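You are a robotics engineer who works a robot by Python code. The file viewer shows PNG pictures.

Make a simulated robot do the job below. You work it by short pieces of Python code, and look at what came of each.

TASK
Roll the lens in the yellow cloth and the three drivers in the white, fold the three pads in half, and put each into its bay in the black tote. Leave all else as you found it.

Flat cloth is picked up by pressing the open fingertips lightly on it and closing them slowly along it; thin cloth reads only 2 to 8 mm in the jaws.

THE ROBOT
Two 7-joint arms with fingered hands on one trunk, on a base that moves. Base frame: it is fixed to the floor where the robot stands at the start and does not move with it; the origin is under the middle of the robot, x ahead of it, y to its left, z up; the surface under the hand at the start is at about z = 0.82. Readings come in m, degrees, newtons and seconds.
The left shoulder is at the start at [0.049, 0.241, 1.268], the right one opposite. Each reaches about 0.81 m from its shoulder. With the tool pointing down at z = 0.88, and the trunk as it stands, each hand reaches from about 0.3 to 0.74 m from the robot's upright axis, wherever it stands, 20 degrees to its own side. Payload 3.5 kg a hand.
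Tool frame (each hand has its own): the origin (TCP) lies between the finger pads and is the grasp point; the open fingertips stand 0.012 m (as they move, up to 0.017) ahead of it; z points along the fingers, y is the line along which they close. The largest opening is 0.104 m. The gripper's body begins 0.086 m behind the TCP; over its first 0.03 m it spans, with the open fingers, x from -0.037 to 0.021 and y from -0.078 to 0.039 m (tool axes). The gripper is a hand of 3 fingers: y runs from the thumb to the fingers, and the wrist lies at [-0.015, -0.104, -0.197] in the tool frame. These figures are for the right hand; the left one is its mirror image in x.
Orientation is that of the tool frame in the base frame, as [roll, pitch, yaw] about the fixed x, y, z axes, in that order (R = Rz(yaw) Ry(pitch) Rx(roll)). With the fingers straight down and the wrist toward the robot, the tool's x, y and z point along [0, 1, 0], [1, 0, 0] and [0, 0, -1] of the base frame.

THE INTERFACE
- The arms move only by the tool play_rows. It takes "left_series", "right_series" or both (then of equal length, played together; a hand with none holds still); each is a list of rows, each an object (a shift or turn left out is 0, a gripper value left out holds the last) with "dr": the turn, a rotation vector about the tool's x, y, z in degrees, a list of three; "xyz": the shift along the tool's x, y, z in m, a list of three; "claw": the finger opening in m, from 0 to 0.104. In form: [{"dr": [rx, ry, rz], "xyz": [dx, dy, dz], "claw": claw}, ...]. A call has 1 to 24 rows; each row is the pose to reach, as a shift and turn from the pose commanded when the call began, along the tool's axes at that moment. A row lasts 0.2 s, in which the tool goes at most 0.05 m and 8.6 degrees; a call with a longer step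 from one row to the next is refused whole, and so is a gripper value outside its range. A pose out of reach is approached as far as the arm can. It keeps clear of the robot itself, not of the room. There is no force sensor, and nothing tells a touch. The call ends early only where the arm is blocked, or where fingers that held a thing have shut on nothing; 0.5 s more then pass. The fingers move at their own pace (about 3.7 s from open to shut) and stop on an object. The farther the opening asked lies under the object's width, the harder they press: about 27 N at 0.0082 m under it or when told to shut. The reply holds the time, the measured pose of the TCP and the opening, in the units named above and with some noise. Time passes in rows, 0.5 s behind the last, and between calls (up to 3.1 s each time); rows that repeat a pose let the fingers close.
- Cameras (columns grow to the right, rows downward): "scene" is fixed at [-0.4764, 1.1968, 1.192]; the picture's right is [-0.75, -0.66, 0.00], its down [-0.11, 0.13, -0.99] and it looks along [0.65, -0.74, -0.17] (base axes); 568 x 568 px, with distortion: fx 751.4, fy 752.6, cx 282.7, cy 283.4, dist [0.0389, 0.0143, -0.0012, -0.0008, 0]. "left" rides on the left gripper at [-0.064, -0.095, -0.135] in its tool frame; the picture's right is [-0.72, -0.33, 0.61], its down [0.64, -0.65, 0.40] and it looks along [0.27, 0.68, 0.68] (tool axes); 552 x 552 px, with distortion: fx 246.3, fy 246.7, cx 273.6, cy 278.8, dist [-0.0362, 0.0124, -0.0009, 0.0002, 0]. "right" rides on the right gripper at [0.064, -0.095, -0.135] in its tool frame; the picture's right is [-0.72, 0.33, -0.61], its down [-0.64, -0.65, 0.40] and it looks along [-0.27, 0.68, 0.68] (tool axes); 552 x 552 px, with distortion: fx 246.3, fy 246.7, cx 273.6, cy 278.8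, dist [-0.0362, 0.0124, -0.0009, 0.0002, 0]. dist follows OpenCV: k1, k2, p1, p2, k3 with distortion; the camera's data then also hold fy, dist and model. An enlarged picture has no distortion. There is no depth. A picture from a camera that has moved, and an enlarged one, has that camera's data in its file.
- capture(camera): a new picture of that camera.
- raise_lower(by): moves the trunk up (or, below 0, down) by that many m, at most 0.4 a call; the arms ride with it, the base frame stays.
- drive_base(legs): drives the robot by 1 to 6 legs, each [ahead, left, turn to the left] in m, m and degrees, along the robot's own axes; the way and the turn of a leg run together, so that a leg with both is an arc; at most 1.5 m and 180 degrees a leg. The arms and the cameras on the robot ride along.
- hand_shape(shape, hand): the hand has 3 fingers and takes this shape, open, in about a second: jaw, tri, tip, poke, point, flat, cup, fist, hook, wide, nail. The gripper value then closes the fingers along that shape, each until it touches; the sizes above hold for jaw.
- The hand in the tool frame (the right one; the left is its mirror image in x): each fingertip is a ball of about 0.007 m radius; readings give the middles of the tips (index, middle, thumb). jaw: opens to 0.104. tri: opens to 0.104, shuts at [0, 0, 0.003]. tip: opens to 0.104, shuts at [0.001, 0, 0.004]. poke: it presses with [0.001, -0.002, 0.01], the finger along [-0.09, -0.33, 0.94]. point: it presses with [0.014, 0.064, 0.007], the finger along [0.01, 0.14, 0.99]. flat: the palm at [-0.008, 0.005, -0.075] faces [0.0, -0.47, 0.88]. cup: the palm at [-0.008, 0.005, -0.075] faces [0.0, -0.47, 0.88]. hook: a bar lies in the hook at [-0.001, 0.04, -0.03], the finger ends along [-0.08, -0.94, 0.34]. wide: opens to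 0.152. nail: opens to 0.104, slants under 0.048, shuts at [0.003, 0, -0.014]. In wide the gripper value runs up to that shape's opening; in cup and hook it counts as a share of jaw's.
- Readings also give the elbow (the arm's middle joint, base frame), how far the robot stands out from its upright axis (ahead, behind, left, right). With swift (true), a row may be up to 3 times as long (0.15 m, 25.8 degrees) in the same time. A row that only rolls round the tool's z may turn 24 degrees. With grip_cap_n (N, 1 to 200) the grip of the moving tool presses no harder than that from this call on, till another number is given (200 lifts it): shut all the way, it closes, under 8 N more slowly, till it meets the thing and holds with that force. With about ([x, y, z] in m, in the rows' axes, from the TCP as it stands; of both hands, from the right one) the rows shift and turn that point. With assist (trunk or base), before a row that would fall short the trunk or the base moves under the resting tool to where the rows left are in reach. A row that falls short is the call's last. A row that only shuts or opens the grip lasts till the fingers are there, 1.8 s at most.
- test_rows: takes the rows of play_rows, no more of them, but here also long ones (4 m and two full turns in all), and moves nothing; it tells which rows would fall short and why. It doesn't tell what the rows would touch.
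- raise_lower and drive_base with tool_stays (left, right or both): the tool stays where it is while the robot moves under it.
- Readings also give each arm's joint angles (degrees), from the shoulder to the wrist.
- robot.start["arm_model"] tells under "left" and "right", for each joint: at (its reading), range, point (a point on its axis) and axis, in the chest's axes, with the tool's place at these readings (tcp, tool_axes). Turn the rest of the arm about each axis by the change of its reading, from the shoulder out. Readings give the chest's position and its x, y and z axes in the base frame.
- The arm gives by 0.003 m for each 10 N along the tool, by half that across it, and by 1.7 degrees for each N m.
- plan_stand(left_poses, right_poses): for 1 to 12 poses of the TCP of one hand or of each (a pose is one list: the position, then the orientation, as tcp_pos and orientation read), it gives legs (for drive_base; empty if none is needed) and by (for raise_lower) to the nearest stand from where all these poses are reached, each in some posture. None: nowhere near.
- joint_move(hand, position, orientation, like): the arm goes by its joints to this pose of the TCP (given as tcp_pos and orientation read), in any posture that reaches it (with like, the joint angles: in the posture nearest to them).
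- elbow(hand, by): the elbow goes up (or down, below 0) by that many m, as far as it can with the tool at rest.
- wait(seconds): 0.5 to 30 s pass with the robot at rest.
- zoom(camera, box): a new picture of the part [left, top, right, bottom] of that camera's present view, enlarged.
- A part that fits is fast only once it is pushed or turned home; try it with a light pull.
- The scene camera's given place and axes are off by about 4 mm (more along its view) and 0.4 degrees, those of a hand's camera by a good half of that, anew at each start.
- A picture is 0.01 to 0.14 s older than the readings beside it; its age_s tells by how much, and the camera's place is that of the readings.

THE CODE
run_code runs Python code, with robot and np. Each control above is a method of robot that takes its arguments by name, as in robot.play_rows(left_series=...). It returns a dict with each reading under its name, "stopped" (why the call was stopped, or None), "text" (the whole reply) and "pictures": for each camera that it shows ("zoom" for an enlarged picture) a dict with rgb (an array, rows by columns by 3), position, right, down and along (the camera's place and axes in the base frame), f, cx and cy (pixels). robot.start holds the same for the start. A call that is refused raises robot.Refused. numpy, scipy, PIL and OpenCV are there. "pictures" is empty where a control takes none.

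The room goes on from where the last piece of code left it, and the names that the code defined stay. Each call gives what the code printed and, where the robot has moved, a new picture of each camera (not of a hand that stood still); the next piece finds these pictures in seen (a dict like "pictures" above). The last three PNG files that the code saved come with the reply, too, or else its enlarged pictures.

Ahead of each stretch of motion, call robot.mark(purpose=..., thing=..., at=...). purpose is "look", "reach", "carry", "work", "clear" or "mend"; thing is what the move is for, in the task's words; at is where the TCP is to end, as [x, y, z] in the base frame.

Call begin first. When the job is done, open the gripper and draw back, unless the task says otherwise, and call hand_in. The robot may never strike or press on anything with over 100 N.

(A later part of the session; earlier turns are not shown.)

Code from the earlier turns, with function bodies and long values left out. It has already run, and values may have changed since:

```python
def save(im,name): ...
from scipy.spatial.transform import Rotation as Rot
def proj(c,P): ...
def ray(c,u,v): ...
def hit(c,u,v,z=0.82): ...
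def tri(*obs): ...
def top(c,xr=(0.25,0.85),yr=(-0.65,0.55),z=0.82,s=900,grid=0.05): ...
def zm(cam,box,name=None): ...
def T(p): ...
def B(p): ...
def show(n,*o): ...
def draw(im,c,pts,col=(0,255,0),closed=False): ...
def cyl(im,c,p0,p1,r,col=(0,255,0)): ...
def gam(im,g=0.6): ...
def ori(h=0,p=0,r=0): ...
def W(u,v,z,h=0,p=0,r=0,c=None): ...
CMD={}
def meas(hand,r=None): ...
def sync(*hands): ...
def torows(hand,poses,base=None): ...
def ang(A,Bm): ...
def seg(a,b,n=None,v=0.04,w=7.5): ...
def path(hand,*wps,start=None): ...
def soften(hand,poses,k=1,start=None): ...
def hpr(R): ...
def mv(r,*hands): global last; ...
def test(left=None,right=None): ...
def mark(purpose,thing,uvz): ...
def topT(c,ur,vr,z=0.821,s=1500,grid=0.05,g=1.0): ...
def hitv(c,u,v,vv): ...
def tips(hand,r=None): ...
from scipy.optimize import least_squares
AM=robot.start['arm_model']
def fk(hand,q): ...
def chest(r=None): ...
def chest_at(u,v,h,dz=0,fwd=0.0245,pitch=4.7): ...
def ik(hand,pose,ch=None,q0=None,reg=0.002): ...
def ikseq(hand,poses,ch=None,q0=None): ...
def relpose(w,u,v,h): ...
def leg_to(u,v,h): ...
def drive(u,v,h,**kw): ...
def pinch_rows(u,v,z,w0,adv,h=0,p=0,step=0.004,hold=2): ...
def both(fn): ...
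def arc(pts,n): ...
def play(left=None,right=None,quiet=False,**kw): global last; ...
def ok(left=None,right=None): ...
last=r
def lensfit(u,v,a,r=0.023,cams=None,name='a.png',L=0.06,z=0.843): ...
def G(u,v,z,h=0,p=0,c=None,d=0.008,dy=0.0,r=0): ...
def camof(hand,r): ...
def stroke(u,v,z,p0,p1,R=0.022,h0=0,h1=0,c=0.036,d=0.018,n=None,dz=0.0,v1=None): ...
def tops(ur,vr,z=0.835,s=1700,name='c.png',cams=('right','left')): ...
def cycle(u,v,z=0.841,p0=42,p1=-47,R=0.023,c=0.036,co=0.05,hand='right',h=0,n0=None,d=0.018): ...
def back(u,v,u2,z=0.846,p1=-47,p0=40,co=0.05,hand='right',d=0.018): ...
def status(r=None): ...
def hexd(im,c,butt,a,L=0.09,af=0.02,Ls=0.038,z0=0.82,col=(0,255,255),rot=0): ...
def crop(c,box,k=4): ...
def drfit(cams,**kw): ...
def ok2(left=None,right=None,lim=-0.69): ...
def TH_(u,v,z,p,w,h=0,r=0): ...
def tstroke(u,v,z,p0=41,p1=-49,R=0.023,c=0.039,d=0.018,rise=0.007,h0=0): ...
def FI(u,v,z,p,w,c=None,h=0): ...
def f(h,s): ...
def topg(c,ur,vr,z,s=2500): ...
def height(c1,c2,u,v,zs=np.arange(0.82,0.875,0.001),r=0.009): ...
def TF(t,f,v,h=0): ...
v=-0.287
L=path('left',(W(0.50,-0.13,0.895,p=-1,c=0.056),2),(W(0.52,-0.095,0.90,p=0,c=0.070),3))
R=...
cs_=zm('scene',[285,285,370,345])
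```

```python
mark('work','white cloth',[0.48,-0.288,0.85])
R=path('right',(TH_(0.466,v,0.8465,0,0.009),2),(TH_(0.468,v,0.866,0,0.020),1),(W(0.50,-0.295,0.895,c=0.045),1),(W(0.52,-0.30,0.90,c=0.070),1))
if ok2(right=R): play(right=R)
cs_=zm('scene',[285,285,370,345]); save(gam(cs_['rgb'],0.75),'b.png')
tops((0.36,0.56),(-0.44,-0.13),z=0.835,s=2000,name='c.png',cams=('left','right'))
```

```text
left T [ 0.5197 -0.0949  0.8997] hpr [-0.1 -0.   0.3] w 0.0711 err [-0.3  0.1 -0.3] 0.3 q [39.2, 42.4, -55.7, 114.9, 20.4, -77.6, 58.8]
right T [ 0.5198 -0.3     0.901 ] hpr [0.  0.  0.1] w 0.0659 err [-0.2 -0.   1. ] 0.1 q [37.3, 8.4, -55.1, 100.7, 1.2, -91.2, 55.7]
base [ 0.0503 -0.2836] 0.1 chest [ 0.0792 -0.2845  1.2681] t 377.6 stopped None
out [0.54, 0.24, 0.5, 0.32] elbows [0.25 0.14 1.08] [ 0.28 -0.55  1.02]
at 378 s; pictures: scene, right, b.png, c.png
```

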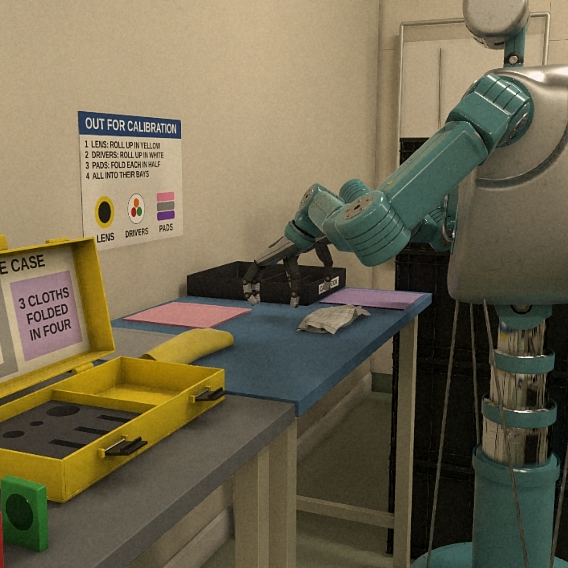

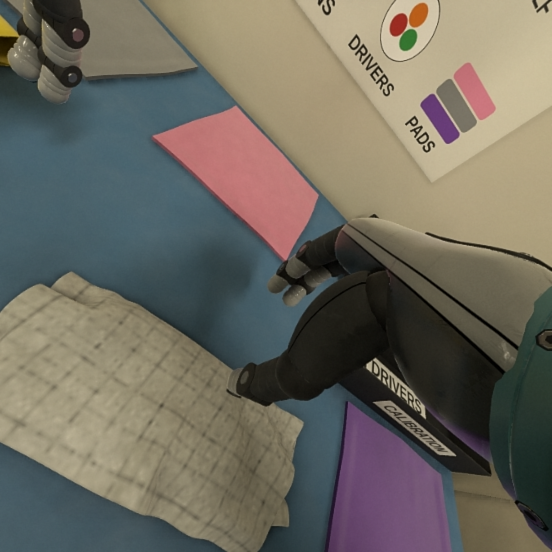

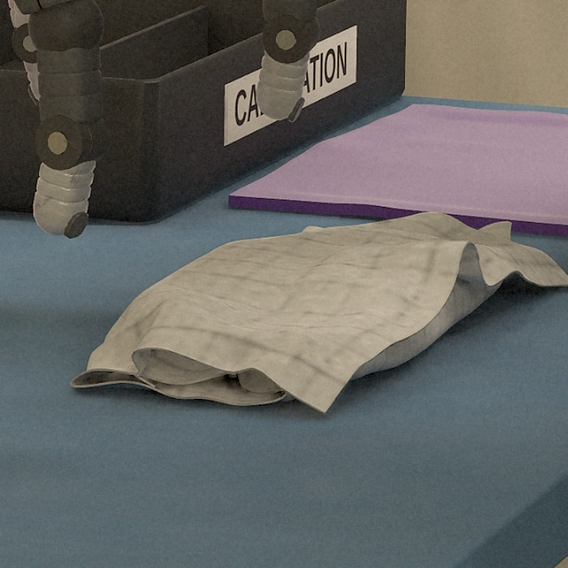

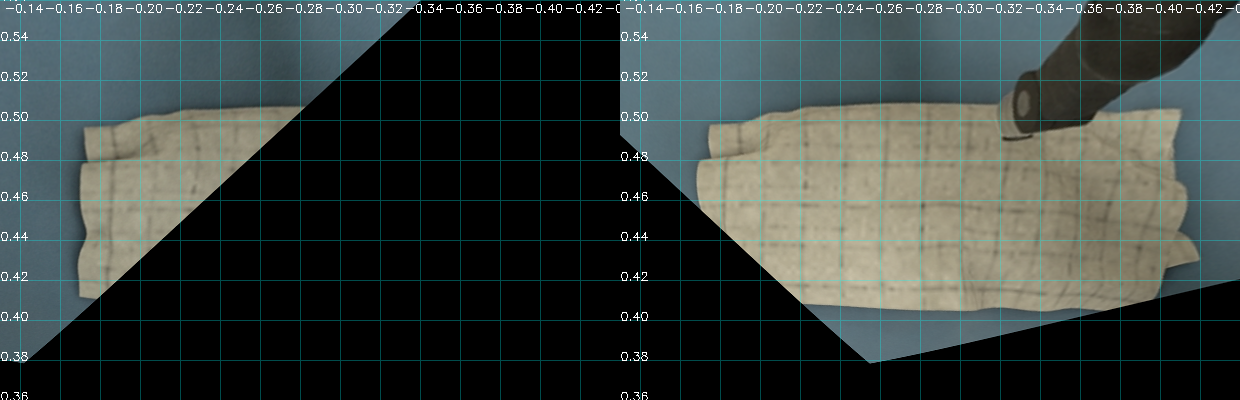

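```python
def chk(stand,tasks,dz=0,pitch=4.7,fwd=0.029):
    ch=chest_at(*stand,dz=dz,fwd=fwd,pitch=pitch); q={h:last[h+'_joint angles'] for h in('left','right')}
    for name,u,v,z,p,d in tasks:
        s=name+': '
        for h,sg in(('left',1),('right',-1)):
            q[h],e,a,el=ik(h,W(u,v+sg*d,z,p=p),ch,q[h]); rg=np.array(AM[h]['range']); m=np.min(np.minimum(q[h]-rg[:,0],rg[:,1]-q[h]))
            s+='%s e%.3f/%.0f el%s bend%.0f m%.0f | '%(h[0],e,a,np.round(el,2),q[h][3],m)
        print(s)
tk=[('pink',0.789,-0.214,0.836,0,0.086),('pinkup',0.77,-0.25,0.93,0,0.086),('pinklay',0.67,-0.29,0.84,35,0.086),('grey',0.793,0.084,0.836,0,0.086),('greyup',0.79,0.0,0.95,0,0.086)]
for st in[(0.17,-0.065,0),(0.19,-0.065,0),(0.19,-0.05,0)]:
    print(st); chk(st,tk)
tk=[('greylay',0.82,-0.29,0.84,30,0.086),('purple',0.4525,-0.594,0.836,0,0.086),('purpleup',0.50,-0.594,0.97,0,0.086),('bayup',0.87,-0.59,0.95,0,0.086),('bay',0.84,-0.59,0.845,20,0.086),('pinkre',0.64,-0.29,0.84,0,0.086),('drv',0.49,-0.29,0.835,0,0.095),('drvbay',0.65,-0.59,0.84,0,0.095),('lensbay',0.72,-0.59,0.85,0,0.095)]
for st in[(0.19,-0.38,-10),(0.19,-0.36,-20),(0.19,-0.42,0),(0.19,-0.45,5)]:
    print(st); chk(st,tk)
print(AM['right']['range'])
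```

```text
(0.17, -0.065, 0)
pink: l e0.009/2 el[0.46 0.04 1.14] bend14 m1 | r e0.000/0 el[ 0.42 -0.41  1.07] bend64 m46 | 
pinkup: l e0.000/0 el[0.48 0.06 1.18] bend36 m5 | r e0.000/0 el[ 0.41 -0.46  1.09] bend84 m47 | 
pinklay: l e0.000/0 el[0.42 0.05 1.08] bend50 m3 | r e0.000/0 el[ 0.2  -0.41  0.98] bend99 m43 | 
grey: l e0.000/0 el[0.48 0.3  1.17] bend63 m42 | r e0.011/2 el[ 0.46 -0.17  1.14] bend14 m1 | 
greyup: l e0.000/0 el[0.5  0.29 1.23] bend78 m45 | r e0.000/0 el[ 0.5  -0.31  1.16] bend63 m30 | 
(0.19, -0.065, 0)
pink: l e0.000/0 el[0.47 0.05 1.13] bend22 m3 | r e0.000/0 el[ 0.43 -0.42  1.06] bend72 m49 | 
pinkup: l e0.000/0 el[0.49 0.07 1.13] bend47 m7 | r e0.000/0 el[ 0.42 -0.47  1.09] bend90 m45 | 
pinklay: l e0.000/0 el[0.41 0.06 1.05] bend55 m7 | r e0.000/0 el[ 0.2  -0.41  0.99] bend102 m42 | 
grey: l e0.000/0 el[0.46 0.32 1.13] bend70 m57 | r e0.001/0 el[ 0.47 -0.17  1.14] bend17 m1 | 
greyup: l e0.000/0 el[0.49 0.3  1.17] bend84 m49 | r e0.000/0 el[ 0.5  -0.31  1.12] bend71 m29 | 
(0.19, -0.05, 0)
pink: l e0.004/1 el[0.48 0.05 1.14] bend18 m1 | r e0.000/0 el[ 0.42 -0.41  1.06] bend72 m51 | 
pinkup: l e0.000/0 el[0.5  0.07 1.17] bend41 m6 | r e0.000/0 el[ 0.41 -0.46  1.09] bend89 m46 | 
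pinklay: l e0.000/0 el[0.43 0.05 1.08] bend49 m1 | r e0.000/0 el[ 0.2  -0.4   0.99] bend101 m43 | 
grey: l e0.000/0 el[0.49 0.33 1.17] bend70 m41 | r e0.000/0 el[ 0.46 -0.16  1.11] bend29 m1 | 
greyup: l e0.000/0 el[0.52 0.31 1.23] bend83 m45 | r e0.000/0 el[ 0.45 -0.23  1.06] bend73 m14 | 
(0.19, -0.38, -10)
greylay: l e0.000/0 el[ 0.43 -0.01  1.05] bend84 m60 | r e0.001/0 el[ 0.43 -0.52  1.1 ] bend20 m1 | 
purple: l e0.000/0 el[ 0.32 -0.22  0.98] bend99 m14 | r e0.000/0 el[ 0.24 -0.91  1.18] bend132 m12 | 
purpleup: l e0.000/0 el[ 0.33 -0.28  1.  ] bend112 m1 | r e0.004/1 el[ 0.24 -0.92  1.23] bend143 m1 | 
bayup: l e0.012/3 el[ 0.52 -0.32  1.2 ] bend11 m2 | r e0.002/0 el[ 0.49 -0.66  1.2 ] bend13 m11 | 
bay: l e0.003/0 el[ 0.48 -0.32  1.13] bend12 m1 | r e0.000/0 el[ 0.41 -0.72  1.07] bend47 m37 | 
pinkre: l e0.126/39 el[ 0.55 -0.2   1.15] bend3 m1 | r e0.000/0 el[ 0.35 -0.6   1.01] bend83 m17 | 
drv: l e0.177/56 el[ 0.42 -0.32  1.06] bend3 m1 | r e0.000/0 el[ 0.25 -0.64  0.97] bend111 m26 | 
drvbay: l e0.000/0 el[ 0.5  -0.21  1.06] bend80 m25 | r e0.000/0 el[ 0.29 -0.81  1.05] bend98 m46 | 
lensbay: l e0.000/0 el[ 0.51 -0.22  1.09] bend66 m23 | r e0.000/0 el[ 0.35 -0.78  1.06] bend81 m52 | 
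(0.19, -0.36, -20)
greylay: l e0.000/0 el[0.47 0.01 1.07] bend93 m51 | r e0.027/3 el[ 0.4  -0.54  1.1 ] bend27 m1 | 
purple: l e0.000/0 el[ 0.36 -0.22  0.98] bend100 m9 | r e0.000/0 el[ 0.21 -0.89  1.18] bend125 m19 | 
purpleup: l e0.000/0 el[ 0.33 -0.28  1.  ] bend114 m1 | r e0.000/0 el[ 0.22 -0.9   1.24] bend135 m9 | 
bayup: l e0.000/0 el[ 0.55 -0.31  1.16] bend32 m11 | r e0.029/6 el[ 0.45 -0.64  1.2 ] bend11 m9 | 
bay: l e0.000/0 el[ 0.5  -0.28  1.06] bend42 m14 | r e0.011/1 el[ 0.42 -0.65  1.13] bend11 m9 | 
pinkre: l e0.000/0 el[0.37 0.04 1.04] bend125 m19 | r e0.000/0 el[ 0.36 -0.61  1.05] bend75 m16 | 
drv: l e0.000/0 el[0.27 0.07 1.07] bend141 m3 | r e0.000/0 el[ 0.29 -0.66  1.01] bend108 m26 | 
drvbay: l e0.000/0 el[ 0.41 -0.24  0.99] bend87 m16 | r e0.000/0 el[ 0.29 -0.81  1.1 ] bend85 m57 | 
lensbay: l e0.000/0 el[ 0.45 -0.25  1.02] bend75 m16 | r e0.000/0 el[ 0.35 -0.77  1.11] bend65 m45 | 
(0.19, -0.42, 0)
greylay: l e0.000/0 el[ 0.4  -0.06  1.04] bend73 m51 | r e0.000/0 el[ 0.45 -0.57  1.07] bend38 m12 | 
purple: l e0.000/0 el[ 0.27 -0.23  0.97] bend103 m18 | r e0.000/0 el[ 0.29 -0.94  1.16] bend138 m6 | 
purpleup: l e0.000/0 el[ 0.32 -0.29  1.  ] bend114 m1 | r e0.032/7 el[ 0.31 -0.95  1.22] bend143 m1 | 
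bayup: l e0.024/6 el[ 0.5  -0.32  1.2 ] bend15 m1 | r e0.000/0 el[ 0.5  -0.78  1.18] bend55 m51 | 
bay: l e0.014/2 el[ 0.47 -0.32  1.12] bend17 m1 | r e0.000/0 el[ 0.43 -0.79  1.07] bend67 m54 | 
pinkre: l e0.000/0 el[0.42 0.04 1.16] bend111 m33 | r e0.000/0 el[ 0.41 -0.64  1.02] bend86 m24 | 
drv: l e0.000/0 el[0.36 0.07 1.15] bend135 m9 | r e0.000/0 el[ 0.34 -0.67  0.98] bend110 m17 | 
drvbay: l e0.000/0 el[ 0.48 -0.21  1.09] bend78 m22 | r e0.000/0 el[ 0.35 -0.89  1.1 ] bend108 m36 | 
lensbay: l e0.000/0 el[ 0.49 -0.24  1.11] bend61 m17 | r e0.000/0 el[ 0.39 -0.86  1.1 ] bend94 m50 | 
(0.19, -0.45, 5)
greylay: l e0.000/0 el[ 0.38 -0.09  1.04] bend67 m46 | r e0.000/0 el[ 0.47 -0.59  1.07] bend39 m13 | 
purple: l e0.000/0 el[ 0.24 -0.24  0.97] bend107 m21 | r e0.000/0 el[ 0.33 -0.95  1.14] bend140 m4 | 
purpleup: l e0.000/0 el[ 0.3  -0.3   0.99] bend117 m3 | r e0.045/11 el[ 0.36 -0.96  1.2 ] bend143 m1 | 
bayup: l e0.028/6 el[ 0.49 -0.32  1.2 ] bend18 m1 | r e0.000/0 el[ 0.52 -0.81  1.17] bend65 m58 | 
bay: l e0.017/3 el[ 0.46 -0.33  1.12] bend19 m1 | r e0.000/0 el[ 0.44 -0.83  1.08] bend74 m59 | 
pinkre: l e0.000/0 el[0.39 0.02 1.16] bend107 m37 | r e0.000/0 el[ 0.44 -0.65  1.03] bend86 m25 | 
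drv: l e0.000/0 el[0.31 0.06 1.16] bend132 m12 | r e0.000/0 el[ 0.37 -0.68  0.99] bend107 m14 | 
drvbay: l e0.000/0 el[ 0.47 -0.22  1.1 ] bend79 m22 | r e0.000/0 el[ 0.38 -0.91  1.11] bend113 m31 | 
lensbay: l e0.000/0 el[ 0.48 -0.25  1.12] bend60 m16 | r e0.000/0 el[ 0.42 -0.89  1.11] bend99 m45 | 
[[-66.0, 170.0], [-23.0, 147.0], [-147.0, 147.0], [2.0, 144.0], [-164.0, 164.0], [-115.0, 115.0], [-172.0, 172.0]]
at 378 s; pictures: none, as the robot has not moved
```

```python
def chk1(stand,tasks,q=None,dz=0):
    ch=chest_at(*stand,dz=dz,fwd=0.029); q=q or {h:last[h+'_joint angles'] for h in('left','right')}; q=dict(q)
    for name,h,w in tasks:
        q[h],e,a,el=ik(h,w,ch,q[h]); rg=np.array(AM[h]['range']); m=np.minimum(q[h]-rg[:,0],rg[:,1]-q[h])
        print('  %-9s %s e%.3f/%.0f el%s q%s m%.0f'%(name,h[0],e,a,np.round(el,2),np.round(q[h]).astype(int),m.min()))
    return q
tk=[('purple','right',W(0.4525,-0.594,0.836)),('purpleup','right',W(0.47,-0.594,0.93)),('purplelay','right',W(0.43,-0.58,0.84,p=30)),('drvbay','right',W(0.63,-0.575,0.84)),('lensbay','right',W(0.72,-0.575,0.85)),('bayup','right',W(0.87,-0.575,0.95)),('bay','right',W(0.84,-0.575,0.845,p=20)),
    ('pink','left',W(0.789,-0.214,0.836)),('pinklay','left',W(0.70,-0.214,0.84,p=30)),('drv','left',W(0.47,-0.29,0.835)),('drvbay','left',W(0.63,-0.575,0.84)),('lensbay','left',W(0.72,-0.575,0.85)),('bayup','left',W(0.87,-0.575,0.95)),('bay','left',W(0.84,-0.575,0.845,p=20)),('purple','left',W(0.4525,-0.594,0.836))]
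for st in[(0.12,-0.30,-10),(0.17,-0.32,-12),(0.19,-0.33,-25)]:
    print(st); chk1(st,tk)
```

```text
(0.12, -0.3, -10)
  purple    r e0.000/0 el[ 0.14 -0.79  1.09] q[ 17  56 -51 123  13 -59  55] m21
  purpleup  r e0.000/0 el[ 0.17 -0.8   1.12] q[ 27  59 -46 133  27 -72  53] m11
  purplelay r e0.000/0 el[ 0.08 -0.79  1.09] q[ -1  58 -58 122 -55 -49 100] m22
  drvbay    r e0.000/0 el[ 0.28 -0.72  1.08] q[ 45  34 -59  86  28 -56  41] m57
  lensbay   r e0.000/0 el[ 0.35 -0.66  1.1 ] q[ 57  19 -59  56  36 -48  27] m42
  bayup     r e0.044/9 el[ 0.42 -0.56  1.2 ] q[ 78  -2 -49  11  44 -35   3] m9
  bay       r e0.029/2 el[ 0.4  -0.57  1.13] q[ 64  -1 -51  11  35  -8  11] m9
  pink      l e0.000/0 el[ 0.46 -0.05  1.09] q[ 55  17 -56  53  22 -54  49] m40
  pinklay   l e0.000/0 el[0.36 0.03 1.02] q[ 29  28 -57  90 -33 -58  85] m51
  drv       l e0.000/0 el[ 0.3  -0.01  0.99] q[ 18  20 -63 118 -15 -95  72] m20
  drvbay    l e0.035/9 el[ 0.41 -0.25  1.13] q[ 63 -22 -90  38  22 -60  89] m1
  lensbay   l e0.061/13 el[ 0.42 -0.25  1.15] q[ 68 -22 -90  26  27 -47  82] m1
  bayup     l e0.111/20 el[ 0.44 -0.25  1.2 ] q[ 79 -22 -90  14  40 -36  70] m1
  bay       l e0.116/14 el[ 0.42 -0.25  1.14] q[ 66 -22 -90  15   0 -32  98] m1
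  purple    l e0.028/9 el[ 0.37 -0.24  1.07] q[ 48 -22 -90  63   6 -83  99] m1
(0.17, -0.32, -12)
  purple    r e0.000/0 el[ 0.16 -0.81  1.09] q[ 13  57 -56 130   5 -62  61] m14
  purpleup  r e0.000/0 el[ 0.19 -0.83  1.11] q[ 24  60 -50 141  21 -75  57] m3
  purplelay r e0.000/0 el[ 0.12 -0.81  1.09] q[  1  60 -69 125 -61 -56 103] m19
  drvbay    r e0.000/0 el[ 0.31 -0.76  1.08] q[ 45  37 -67  97  23 -59  51] m47
  lensbay   r e0.000/0 el[ 0.37 -0.71  1.09] q[ 55  25 -66  73  32 -53  40] m48
  bayup     r e0.016/4 el[ 0.46 -0.58  1.2 ] q[ 79  -5 -54  11  47 -41   4] m9
  bay       r e0.005/0 el[ 0.44 -0.56  1.14] q[ 65  -7 -48   3  56  -6 -14] m1
  pink      l e0.000/0 el[ 0.48 -0.01  1.07] q[ 46  30 -55  77  19 -62  57] m53
  pinklay   l e0.000/0 el[0.39 0.04 1.03] q[ 23  37 -60 103 -35 -65  90] m41
  drv       l e0.000/0 el[ 0.33 -0.    0.99] q[ 12  26 -67 127 -21 -99  77] m16
  drvbay    l e0.011/3 el[ 0.46 -0.28  1.12] q[ 61 -22 -90  43  20 -71  92] m1
  lensbay   l e0.027/7 el[ 0.47 -0.28  1.14] q[ 67 -22 -90  30  27 -56  84] m1
  bayup     l e0.067/14 el[ 0.49 -0.29  1.2 ] q[ 80 -22 -90  14  43 -43  68] m1
  bay       l e0.070/11 el[ 0.47 -0.28  1.13] q[ 65 -22 -90  17   1 -39  97] m1
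  purple    l e0.017/5 el[ 0.4  -0.27  1.05] q[ 42 -22 -90  69   1 -93 100] m1
(0.19, -0.33, -25)
  purple    r e0.000/0 el[ 0.13 -0.78  1.05] q[ 22  44 -61 125  10 -64  46] m19
  purpleup  r e0.000/0 el[ 0.16 -0.79  1.07] q[ 32  43 -56 135  22 -80  45] m9
  purplelay r e0.000/0 el[ 0.05 -0.77  1.06] q[  3  51 -65 123 -54 -42  88] m21
  drvbay    r e0.000/0 el[ 0.28 -0.72  1.05] q[ 45  20 -66  88  22 -60  39] m43
  lensbay   r e0.000/0 el[ 0.35 -0.67  1.09] q[ 56   5 -64  60  30 -52  28] m28
  bayup     r e0.039/8 el[ 0.43 -0.58  1.2 ] q[ 78 -18 -58  11  45 -36   7] m5
  bay       r e0.023/2 el[ 0.4  -0.58  1.13] q[ 62 -16 -59  11  25  -9  21] m7
  pink      l e0.000/0 el[0.53 0.02 1.09] q[ 31  52 -49  98  19 -65  71] m46
  pinklay   l e0.000/0 el[0.46 0.05 1.07] q[ 10  52 -57 115 -38 -76 103] m29
  drv       l e0.000/0 el[0.4 0.  1. ] q[   2   34  -66  135  -27 -104   89] m9
  drvbay    l e0.000/0 el[ 0.47 -0.29  1.04] q[ 41 -12 -56  65 -13 -88  80] m11
  lensbay   l e0.000/0 el[ 0.5  -0.31  1.08] q[ 52 -13 -50  46  -7 -75  74] m10
  bayup     l e0.020/5 el[ 0.55 -0.34  1.2 ] q[ 77 -15 -41  11   3 -55  60] m8
  bay       l e0.018/3 el[ 0.51 -0.34  1.13] q[ 62 -18 -61  11 -20 -46  94] m5
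  purple    l e0.000/0 el[ 0.39 -0.3   1.02] q[  29  -20  -73   72  -19 -103   94] m3
at 378 s; pictures: none, as the robot has not moved
```

```python
def ik2(hand,pose,ch,q0,vel,wt=3):
    cp,cR=ch; p=cR.T@(pose[0]-cp); R=cR.T@pose[1]
    rg=np.array(AM[hand]['range']); q0=np.clip(np.array(q0,float),rg[:,0]+1.1,rg[:,1]-1.1)
    def f(q):
        a,b,pts=fk(hand,q); return np.r_[(a-p)*100,Rot.from_matrix(b@R.T).as_rotvec()*20,(q-q0)*0.0005,wt*(T(cp+cR@pts[3])[1]-vel)]
    s=least_squares(f,q0,bounds=(rg[:,0]+1,rg[:,1]-1)); a,b,pts=fk(hand,s.x)
    return s.x,np.linalg.norm(a-p),ang(b,R),T(cp+cR@pts[3])
rg=np.array(AM['right']['range'])
for st in[(0.12,-0.30,-10),(0.18,-0.36,-8),(0.18,-0.40,0)]:
    print(st); ch=chest_at(*st,fwd=0.029); q=last['right_joint angles']
    for name,h,w in tk[:5]+[('bayup',0,W(0.875,-0.575,0.93,p=20)),('bay',0,W(0.84,-0.575,0.845,p=20))]:
        q,e,a,el=ik2('right',w,ch,q,-0.66); print('  %-9s e%.3f/%.0f el%s q%s m%.0f'%(name,e,a,np.round(el,2),np.round(q).astype(int),np.minimum(q-rg[:,0],rg[:,1]-q).min()))
def pose6(w): return [float(x) for x in w[0]]+[float(x) for x in Rot.from_matrix(w[1]).as_euler('xyz',degrees=True)]
print(robot.plan_stand(right_poses=[pose6(W(0.875,-0.575,0.93,p=20)),pose6(W(0.84,-0.575,0.845,p=20)),pose6(W(0.4525,-0.594,0.836))])['text'])
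print(last['robot x, y, heading'])
```

```text
(0.12, -0.3, -10)
  purple    e0.000/0 el[ 0.08 -0.66  0.99] q[ -7  25 -11 123  14 -68  14] m21
  purpleup  e0.000/0 el[ 0.13 -0.66  0.99] q[  3  23  -7 133  18 -89  12] m11
  purplelay e0.000/0 el[-0.02 -0.66  1.03] q[-29  28 -13 122 -30 -20  49] m22
  drvbay    e0.000/0 el[ 0.26 -0.66  1.02] q[ 30  20 -31  86  18 -64  19] m43
  lensbay   e0.000/0 el[ 0.35 -0.66  1.1 ] q[ 56  19 -57  56  35 -49  25] m42
  bayup     e0.027/3 el[ 0.41 -0.57  1.17] q[ 72  -2 -45  11  38 -16   4] m9
  bay       e0.029/2 el[ 0.4  -0.57  1.13] q[ 64  -1 -50  11  35  -8  10] m9
(0.18, -0.36, -8)
  purple    e0.000/0 el[ 0.08 -0.66  1.  ] q[-23  15 -12 134   0 -67  12] m10
  purpleup  e0.015/2 el[ 0.15 -0.66  0.97] q[ -7  12 -11 143   5 -93  10] m1
  purplelay e0.000/0 el[-0.01 -0.66  1.06] q[-44  17 -14 126 -55 -16  60] m18
  drvbay    e0.000/0 el[ 0.26 -0.66  0.98] q[ 14  11 -21 104   4 -72  16] m34
  lensbay   e0.000/0 el[ 0.35 -0.66  1.01] q[ 31   9 -26  82   8 -67  17] m32
  bayup     e0.000/0 el[ 0.44 -0.66  1.1 ] q[ 56   7 -42  51  11 -38  30] m30
  bay       e0.000/0 el[ 0.41 -0.66  1.06] q[ 49   8 -46  49   2 -29  40] m31
(0.18, -0.4, 0)
  purple    e0.000/0 el[ 0.07 -0.66  1.01] q[-31   5 -10 137  -9 -65  11] m7
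  purpleup  e0.034/5 el[ 0.17 -0.66  0.97] q[-11   5 -14 143  -9 -95  11] m1
  purplelay e0.000/0 el[-0.   -0.66  1.08] q[-51   5 -13 126 -79 -14  76] m15
  drvbay    e0.000/0 el[ 0.26 -0.66  0.97] q[  6   5 -14 110  -4 -74  15] m28
  lensbay   e0.000/0 el[ 0.35 -0.66  0.99] q[ 23   5 -15  91   0 -72  16] m28
  bayup     e0.000/0 el[ 0.44 -0.66  1.05] q[ 44   6 -20  66  -2 -47  22] m29
  bay       e0.000/0 el[ 0.4  -0.66  1.02] q[ 35   6 -21  63  -8 -36  28] m29
legs: [[0.15, 0.0, 0.0], [0.0, 0.0, 15.0]]
by: 0.0
[0.1355, -0.2542, 18.1]
at 378 s; pictures: scene
```

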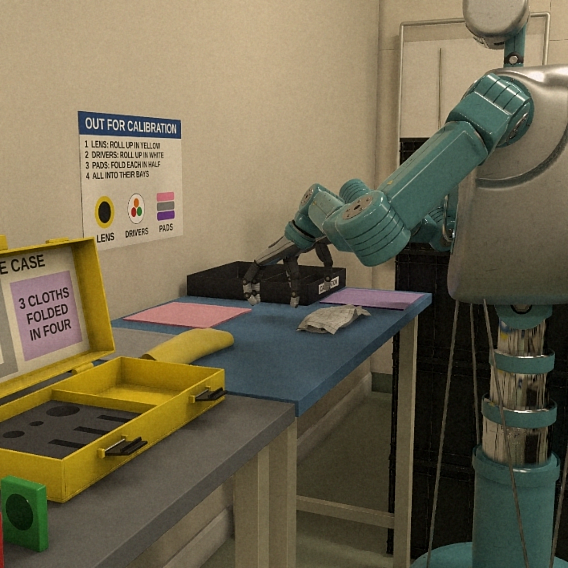

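```python
ch=chest(); cur=(CMD['right'][0],CMD['right'][1],None)
for vel in(-0.55,-0.50,-0.46,-0.43):
    q,e,a,el=ik2('right',cur,ch,last['right_joint angles'],vel); print(vel,np.round(q),np.round(el,3))
    ch2=chest_at(0.14,-0.31,-6,fwd=0.029)
    q,e,a,el=ik('right',W(0.60,-0.375,0.90,h=-6),ch2,q)
    for w in[W(0.53,-0.45,0.91),W(0.47,-0.55,0.90),W(0.4525,-0.594,0.836),W(0.48,-0.594,0.93),W(0.44,-0.594,0.84,p=30)]:
        q,e,a,el=ik('right',w,ch2,q); print('    ',np.round(q),np.round(el,2),round(e,3))
cr=robot.capture(camera='right')['pictures']['right']; cl=robot.capture(camera='left')['pictures']['left']
save(np.hstack([topT(cr,(0.62,0.95),(-0.40,-0.04),z=0.825,s=1500,grid=0.02),topT(cl,(0.62,0.95),(-0.40,-0.04),z=0.825,s=1500,grid=0.02)]),'a.png')
```

```text
-0.55 [ 39.   9. -57. 100.   3. -91.  58.] [ 0.281 -0.55   1.025]
     [ 30.  29. -55. 125.   8. -92.  55.] [ 0.28 -0.69  1.03] 0.0
     [ 17.  54. -48. 137.  13. -78.  59.] [ 0.2  -0.79  1.08] 0.0
     [  8.  61. -49. 129.   6. -59.  64.] [ 0.17 -0.81  1.1 ] 0.0
     [ 20.  64. -43. 138.  24. -72.  59.] [ 0.19 -0.82  1.13] 0.0
     [ -4.  63. -60. 123. -60. -55. 108.] [ 0.13 -0.81  1.11] 0.0
-0.5 [ 27.  -1. -42. 100. -11. -90.  41.] [ 0.232 -0.5    0.995]
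     [ 15.  15. -37. 125.  -2. -93.  34.] [ 0.23 -0.62  0.98] 0.0
     [ -2.  33. -22. 137.   9. -83.  33.] [ 0.14 -0.71  1.01] 0.0
     [-13.  39. -17. 129.  10. -63.  32.] [ 0.1  -0.73  1.03] 0.0
     [ -0.  41. -14. 138.  22. -83.  33.] [ 0.15 -0.75  1.04] 0.0
     [-38.  17.  -1. 123.  -5. -13.  18.] [-0.02 -0.62  1.04] 0.0
-0.46 [ 20.  -9. -33. 100. -19. -87.  30.] [ 0.202 -0.461  0.989]
     [  8.   5. -28. 125.  -8. -91.  21.] [ 0.21 -0.57  0.97] 0.0
     [ -7.  18. -12. 137.   6. -85.  16.] [ 0.12 -0.64  0.98] 0.0
     [-17.  23.  -5. 129.  11. -67.  13.] [ 0.08 -0.66  1.  ] 0.0
     [ -3.  25.  -4. 138.  18. -89.  16.] [ 0.14 -0.68  0.99] 0.0
     [-38.  14.   1. 123.   5. -13.   7.] [-0.02 -0.61  1.03] 0.0
-0.43 [ 17. -16. -27. 100. -24. -84.  22.] [ 0.184 -0.431  0.991]
     [  4.  -3. -23. 125. -13. -90.  12.] [ 0.19 -0.53  0.97] 0.0
     [ -9.   9.  -7. 137.   4. -86.   6.] [ 0.12 -0.59  0.97] 0.0
     [-18.  13.   0. 129.  11. -69.   2.] [ 0.07 -0.61  0.99] 0.0
     [ -4.  15.   1. 138.  15. -92.   6.] [ 0.14 -0.63  0.98] 0.0
     [-38.  13.   1. 123.  11. -14.  -0.] [-0.02 -0.6   1.03] 0.0
at 378 s; pictures: a.png
```

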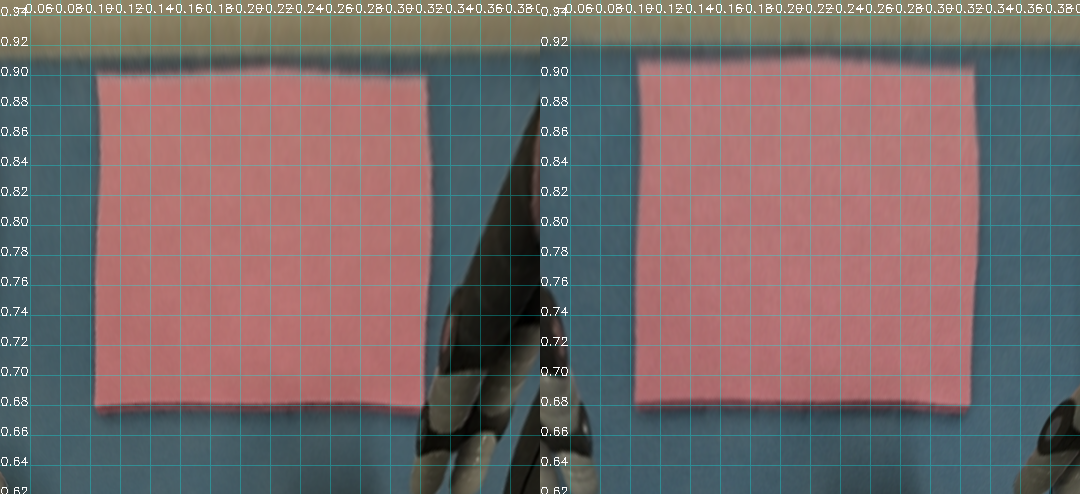

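```python
chk((0.15,-0.225,0),[('pink',0.792,-0.215,0.836,0,0.086),('up',0.79,-0.215,0.93,0,0.086),('lay',0.72,-0.215,0.84,35,0.086)])
mark('reach','pink pad',[0.79,-0.30,0.87])
drive(0.15,-0.225,0)
VP=-0.215; D=0.086
L=path('left',(W(0.72,VP+D+0.025,0.898,c=0.076),3),(W(0.790,VP+D,0.868,c=0.076),3))
R=path('right',(W(0.72,VP-D+0.015,0.898,c=0.076),3),(W(0.790,VP-D,0.868,c=0.076),3))
L=soften('left',L);R=soften('right',R)
if ok2(left=L,right=R): play(left=L,right=R)
tops((0.64,0.95),(-0.38,-0.05),z=0.826,s=1600,name='c.png',cams=('left','right'))
zm('scene',[110,240,290,350],'b.png')
```

```text
pink: l e0.000/0 el[0.45 0.02 1.1 ] bend45 m28 | r e0.000/0 el[ 0.44 -0.44  1.09] bend42 m22 | 
up: l e0.000/0 el[0.46 0.05 1.12] bend64 m34 | r e0.000/0 el[ 0.45 -0.47  1.1 ] bend61 m28 | 
lay: l e0.000/0 el[0.36 0.1  1.02] bend82 m44 | r e0.000/0 el[ 0.34 -0.52  1.01] bend80 m38 | 
leg [0.09973510135674996, 0.05854336362941261, -0.10000000000000142]
left T [ 0.6171 -0.0368  0.8993] hpr [-0.3 -0.   0.3] w 0.0711 err [0. 0. 0.] 0.0 q [39.2, 42.4, -55.7, 114.9, 20.4, -77.6, 58.8]
right T [ 0.6164 -0.2419  0.9002] hpr [-0.2 -0.   0.1] w 0.0704 err [0. 0. 0.] 0.0 q [37.3, 8.4, -55.2, 100.7, 1.1, -91.1, 55.8]
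base [ 0.1464 -0.2271] -0.2 chest [ 0.176  -0.2248  1.2681] t 379.1 stopped None
out [0.54, 0.24, 0.5, 0.32] elbows [0.34 0.2  1.08] [ 0.37 -0.49  1.02]
left T [ 0.7895 -0.1288  0.8687] hpr [0.2 0.1 0.1] w 0.0769 err [-0.5  0.2  0.7] 0.2 q [58.4, 7.8, -57.0, 53.4, 21.1, -58.3, 44.0]
right T [ 0.7898 -0.3008  0.8686] hpr [-0.2 -0.   0.1] w 0.0767 err [-0.2  0.2  0.6] 0.2 q [55.5, 1.2, -46.0, 49.8, 12.4, -59.2, 38.8]
base [ 0.1468 -0.2269] -0.2 chest [ 0.1756 -0.2249  1.2681] t 380.9 stopped None
out [0.72, 0.24, 0.34, 0.31] elbows [0.45 0.03 1.1 ] [ 0.44 -0.45  1.09]
at 381 s; pictures: scene, right, left, c.png, b.png
```

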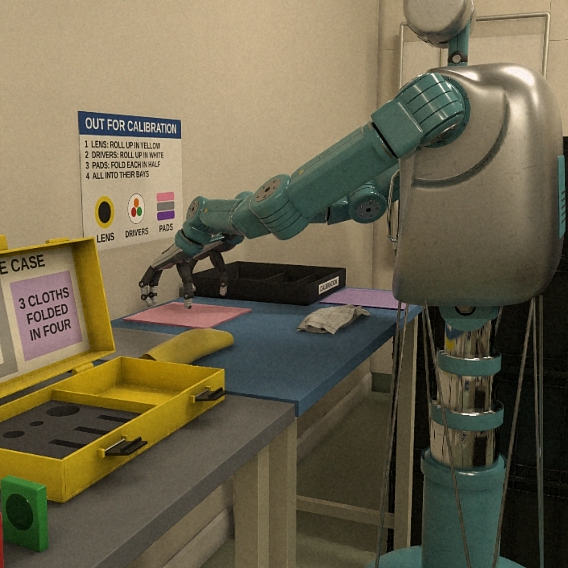

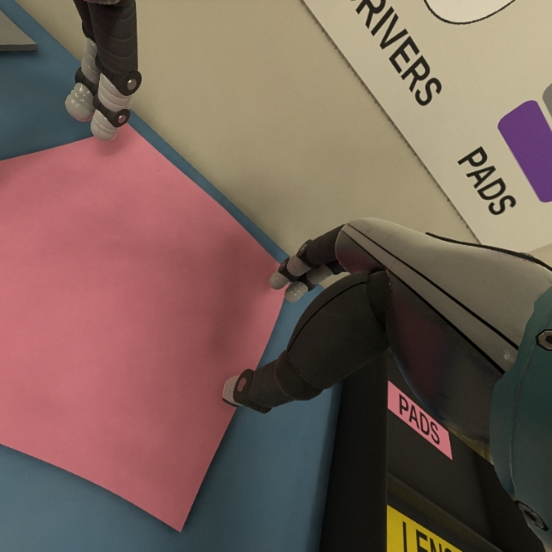

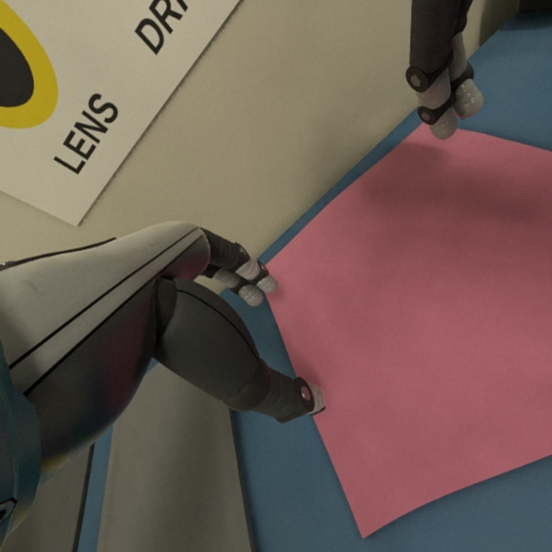

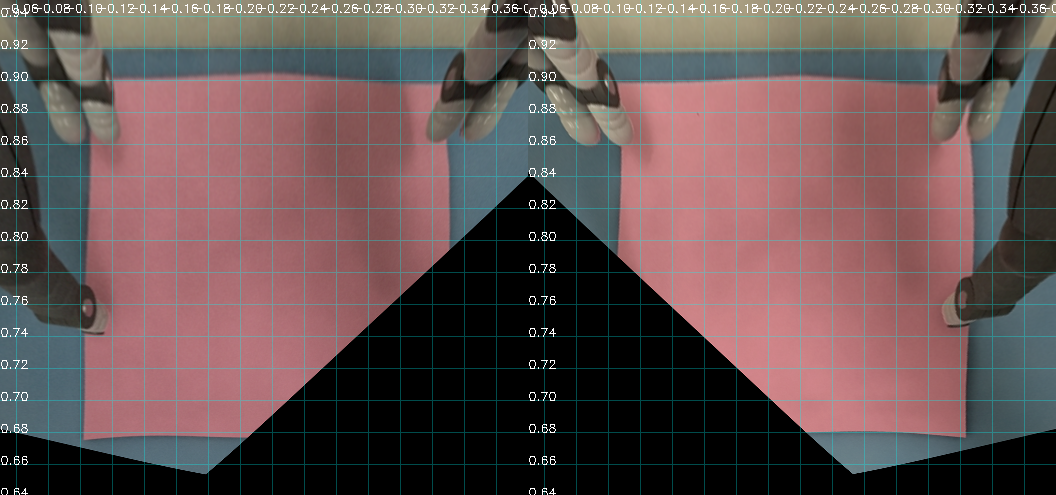

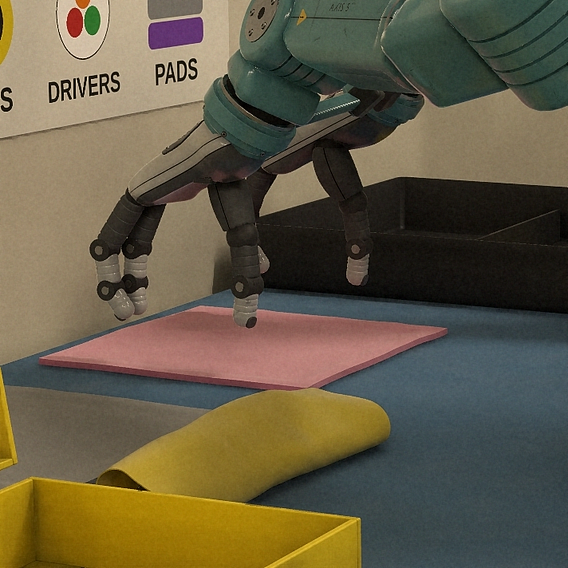

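```python
mark('reach','pink pad',[0.7895,-0.301,0.834])
u0=0.7895
mk=lambda h,s: path(h,(W(u0,VP+s*D,0.846,p=0.7,c=0.076),1),(W(u0,VP+s*D,0.8335,p=0.7,c=0.076),2))+[W(u0,VP+s*D,0.8335,p=0.7,c=w) for w in np.linspace(0.071,0.036,8)]
a=both(mk)
if ok2(**a): play(**a,grip_cap_n=25)
zm('scene',[110,250,270,350],'b.png')
print(np.round(T(tips('left')),4),np.round(T(tips('right')),4))
```

```text
left T [ 0.7894 -0.1289  0.834 ] hpr [0.2 0.6 0.3] w 0.0234 err [-0.1  0.1  0.5] 0.4 q [56.9, 5.1, -57.5, 46.0, 18.8, -51.6, 44.4]
right T [ 0.7892 -0.301   0.8338] hpr [-0.2  0.7 -0.1] w 0.0246 err [-0.3 -0.   0.3] 0.2 q [54.6, -1.1, -46.7, 42.1, 10.1, -51.8, 39.8]
base [ 0.1469 -0.2269] -0.2 chest [ 0.1758 -0.2249  1.2681] t 385.8 stopped None
out [0.7, 0.24, 0.32, 0.3] elbows [0.44 0.02 1.09] [ 0.44 -0.44  1.09]
[[ 0.8046 -0.1348  0.8321]
 [ 0.8085 -0.1181  0.8311]
 [ 0.7795 -0.1302  0.8332]] [[ 0.8048 -0.2948  0.8312]
 [ 0.8091 -0.312   0.8317]
 [ 0.779  -0.3008  0.8334]]
at 386 s; pictures: scene, right, left, b.png
```

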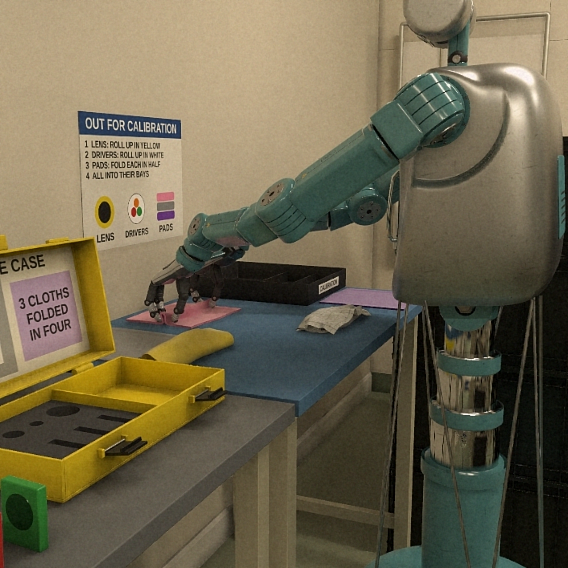

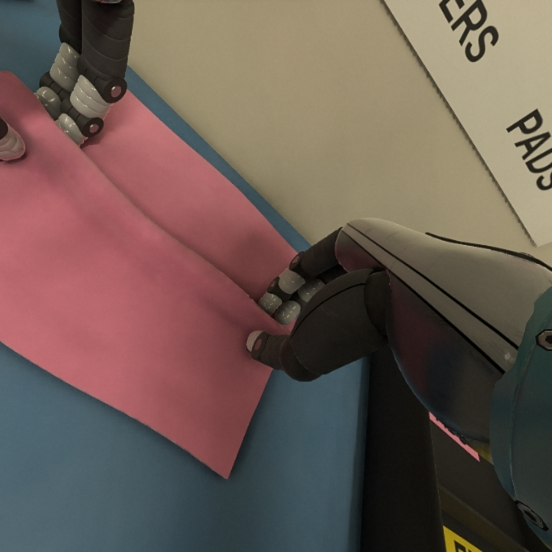

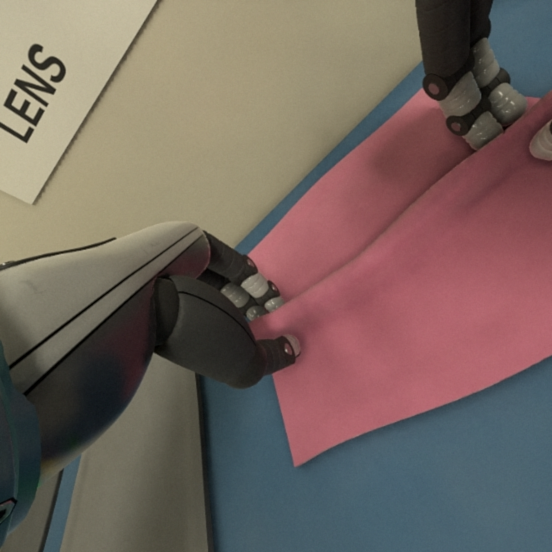

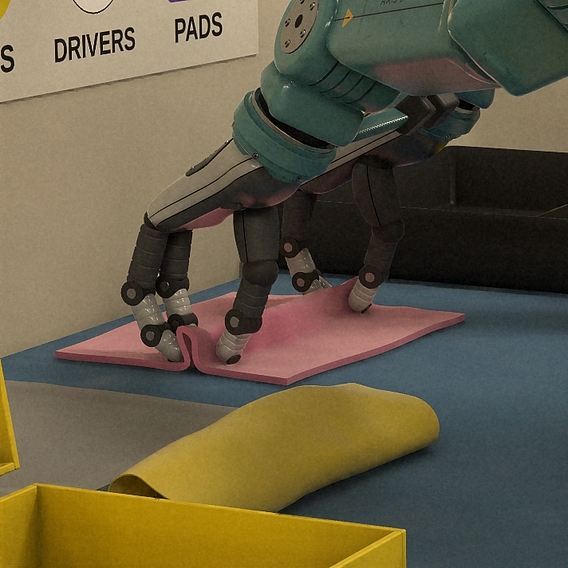

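```python
tops((0.66,0.93),(-0.38,-0.05),z=0.826,s=1700,name='c.png',cams=('left','right'))
cs_=zm('scene',[120,295,205,340]); save(gam(cs_['rgb'],0.85),'b.png')
```

```text
at 386 s; pictures: c.png, b.png
```

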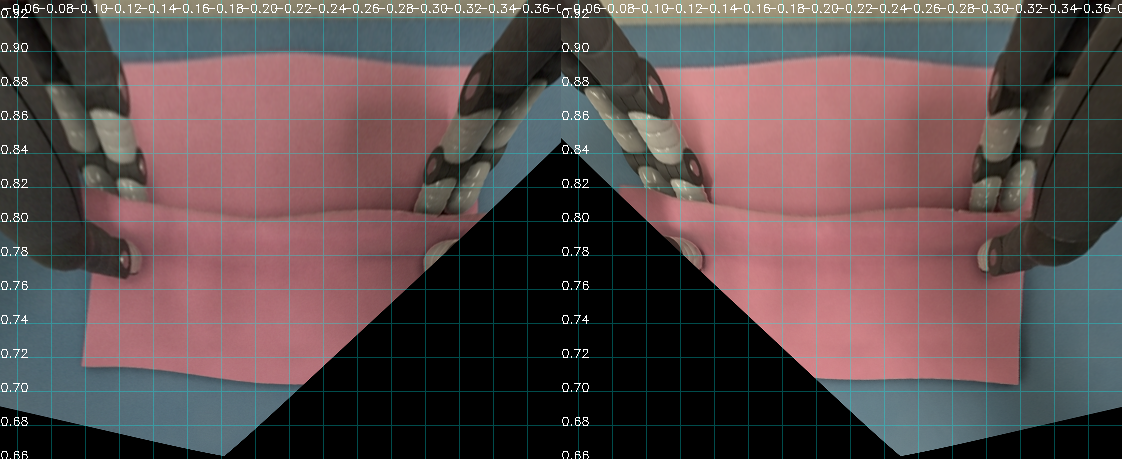

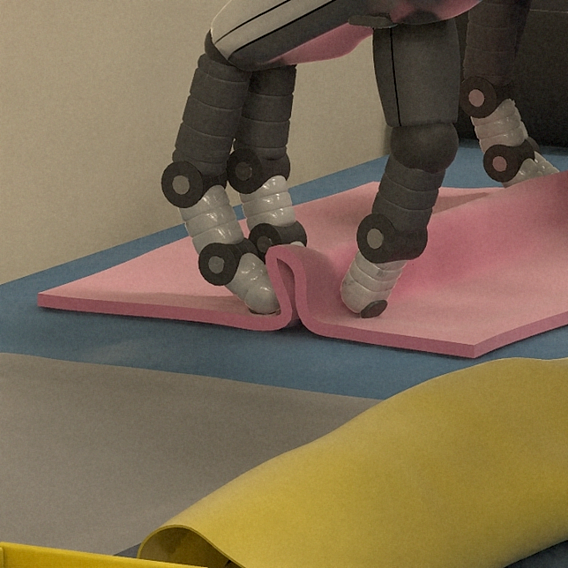

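```python
mark('reach','pink pad',[0.796,-0.301,0.835])
seq=[(0.018,-3),(0.012,-6),(0.006,-6),(0.0,-6),(0.0,-6),(0.0,-6)]
a=both(lambda h,s:[FI(0.8065,VP+s*D,0.8305,p,max(w,0.004),w) for w,p in seq])
if ok2(**a): play(**a)
print(np.round(T(tips('left')),4),np.round(T(tips('right')),4))
mark('work','pink pad',[0.79,-0.301,0.935])
a=both(lambda h,s:path(h,(W(0.797,VP+s*D,0.86,p=-4,c=0.0),2),(W(0.797,VP+s*D,0.935,p=3,c=0.0),4)))
if ok2(**a): play(**a)
zm('scene',[110,230,270,350],'b.png')
print(np.round(T(tips('left')),4),np.round(T(tips('right')),4))
```

```text
left T [ 0.7967 -0.1288  0.8356] hpr [ 0.2 -6.1  0. ] w 0.0097 err [-0.2  0.2  0.6] 0.2 q [65.5, -2.2, -61.4, 25.4, 34.4, -48.2, 33.9]
right T [ 0.796  -0.3008  0.8358] hpr [-0.2 -5.9  0.1] w 0.0081 err [-0.9  0.2  0.8] 0.2 q [67.2, -10.4, -48.8, 12.7, 24.7, -44.0, 29.2]
base [ 0.1469 -0.2269] -0.2 chest [ 0.1759 -0.2251  1.2679] t 387.8 stopped None
out [0.7, 0.24, 0.3, 0.3] elbows [ 0.47 -0.02  1.13] [ 0.46 -0.39  1.15]
[[ 0.8068 -0.1334  0.8316]
 [ 0.806  -0.1181  0.8329]
 [ 0.7918 -0.1288  0.8366]] [[ 0.8058 -0.2976  0.8315]
 [ 0.8049 -0.3114  0.8323]
 [ 0.791  -0.3022  0.8355]]
left T [ 0.7968 -0.1287  0.9354] hpr [0.1 3.1 0.2] w 0.0094 err [-0.2  0.3  0.4] 0.2 q [64.0, 12.8, -61.2, 64.4, 25.1, -65.3, 48.3]
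right T [ 0.7968 -0.3014  0.9353] hpr [-0.1  3.2  0.2] w 0.0038 err [-0.2 -0.4  0.3] 0.3 q [61.9, 8.1, -55.8, 61.9, 20.3, -66.3, 45.8]
base [ 0.1468 -0.2269] -0.2 chest [ 0.176  -0.225   1.2678] t 389.5 stopped None
out [0.7, 0.24, 0.36, 0.34] elbows [0.46 0.06 1.12] [ 0.46 -0.49  1.12]
[[ 0.8088 -0.1335  0.9338]
 [ 0.8072 -0.1177  0.9339]
 [ 0.7925 -0.1293  0.9348]] [[ 0.8062 -0.2908  0.932 ]
 [ 0.8037 -0.3116  0.9334]
 [ 0.7918 -0.2977  0.934 ]]
at 391 s; pictures: scene, right, left, b.png
```

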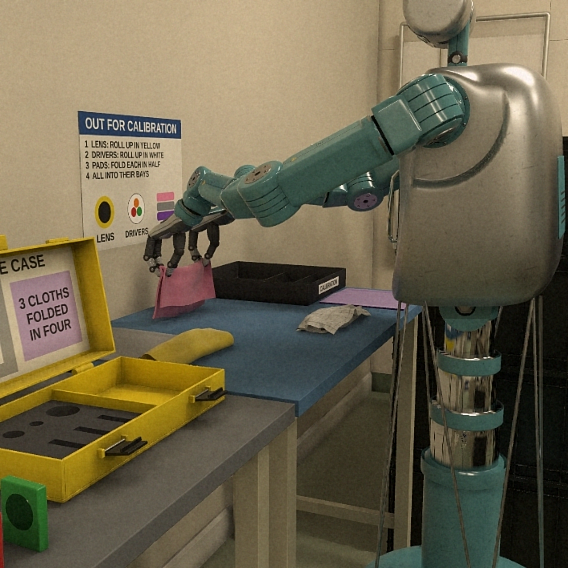

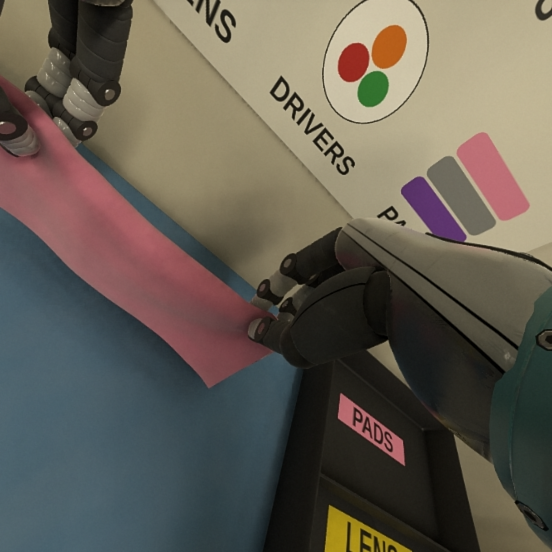

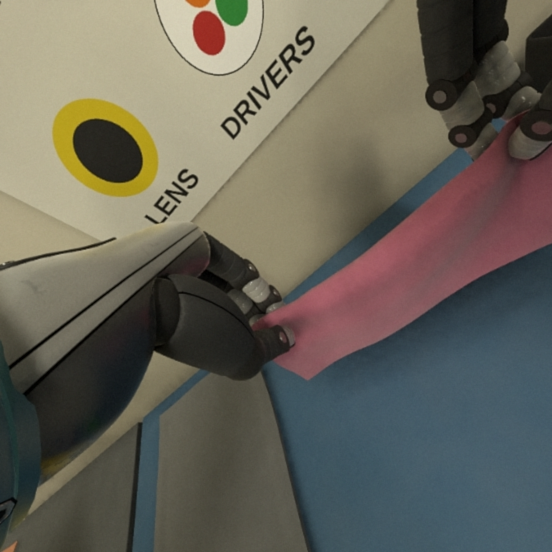

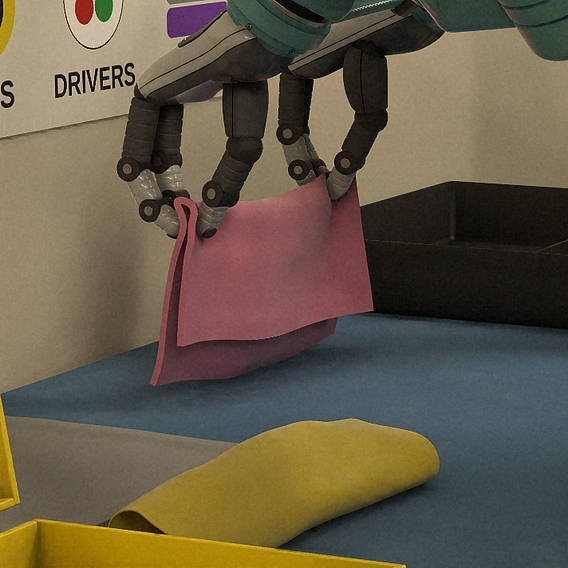

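```python
VP=-0.297
mark('work','pink pad',[0.655,VP-D,0.91])
mk=lambda h,s: soften(h,path(h,(W(0.74,-0.24+s*D,0.944,p=3,c=0.0),2),(W(0.635,VP+s*D,0.942,p=3,c=0.0),4),(W(0.622,VP+s*D,0.932,p=2,c=0.0),2),(W(0.640,VP+s*D,0.922,p=0,c=0.0),2),(W(0.668,VP+s*D,0.914,p=-2,c=0.0),2)))
a=both(mk)
if ok2(**a): play(**a)
cs_=zm('scene',[205,255,305,335],'b.png')
tops((0.56,0.78),(-0.46,-0.14),z=0.826,s=1700,name='c.png',cams=('left','right'))
```

```text
left T [ 0.6676 -0.2108  0.914 ] hpr [ 0.2 -2.1  0.2] w 0.0092 err [-0.4  0.2  0. ] 0.3 q [55.2, 10.9, -66.5, 88.4, 18.5, -85.3, 64.1]
right T [ 0.6677 -0.383   0.9149] hpr [ 0.  -1.9 -0.1] w 0.0036 err [-0.3  0.   0.9] 0.1 q [46.5, 31.9, -54.3, 102.1, 24.0, -80.0, 52.7]
base [ 0.1468 -0.2269] -0.2 chest [ 0.1758 -0.2249  1.268 ] t 395.1 stopped None
out [0.57, 0.24, 0.34, 0.45] elbows [0.44 0.05 1.08] [ 0.39 -0.6   1.08]
at 396 s; pictures: scene, right, left, b.png, c.png
```

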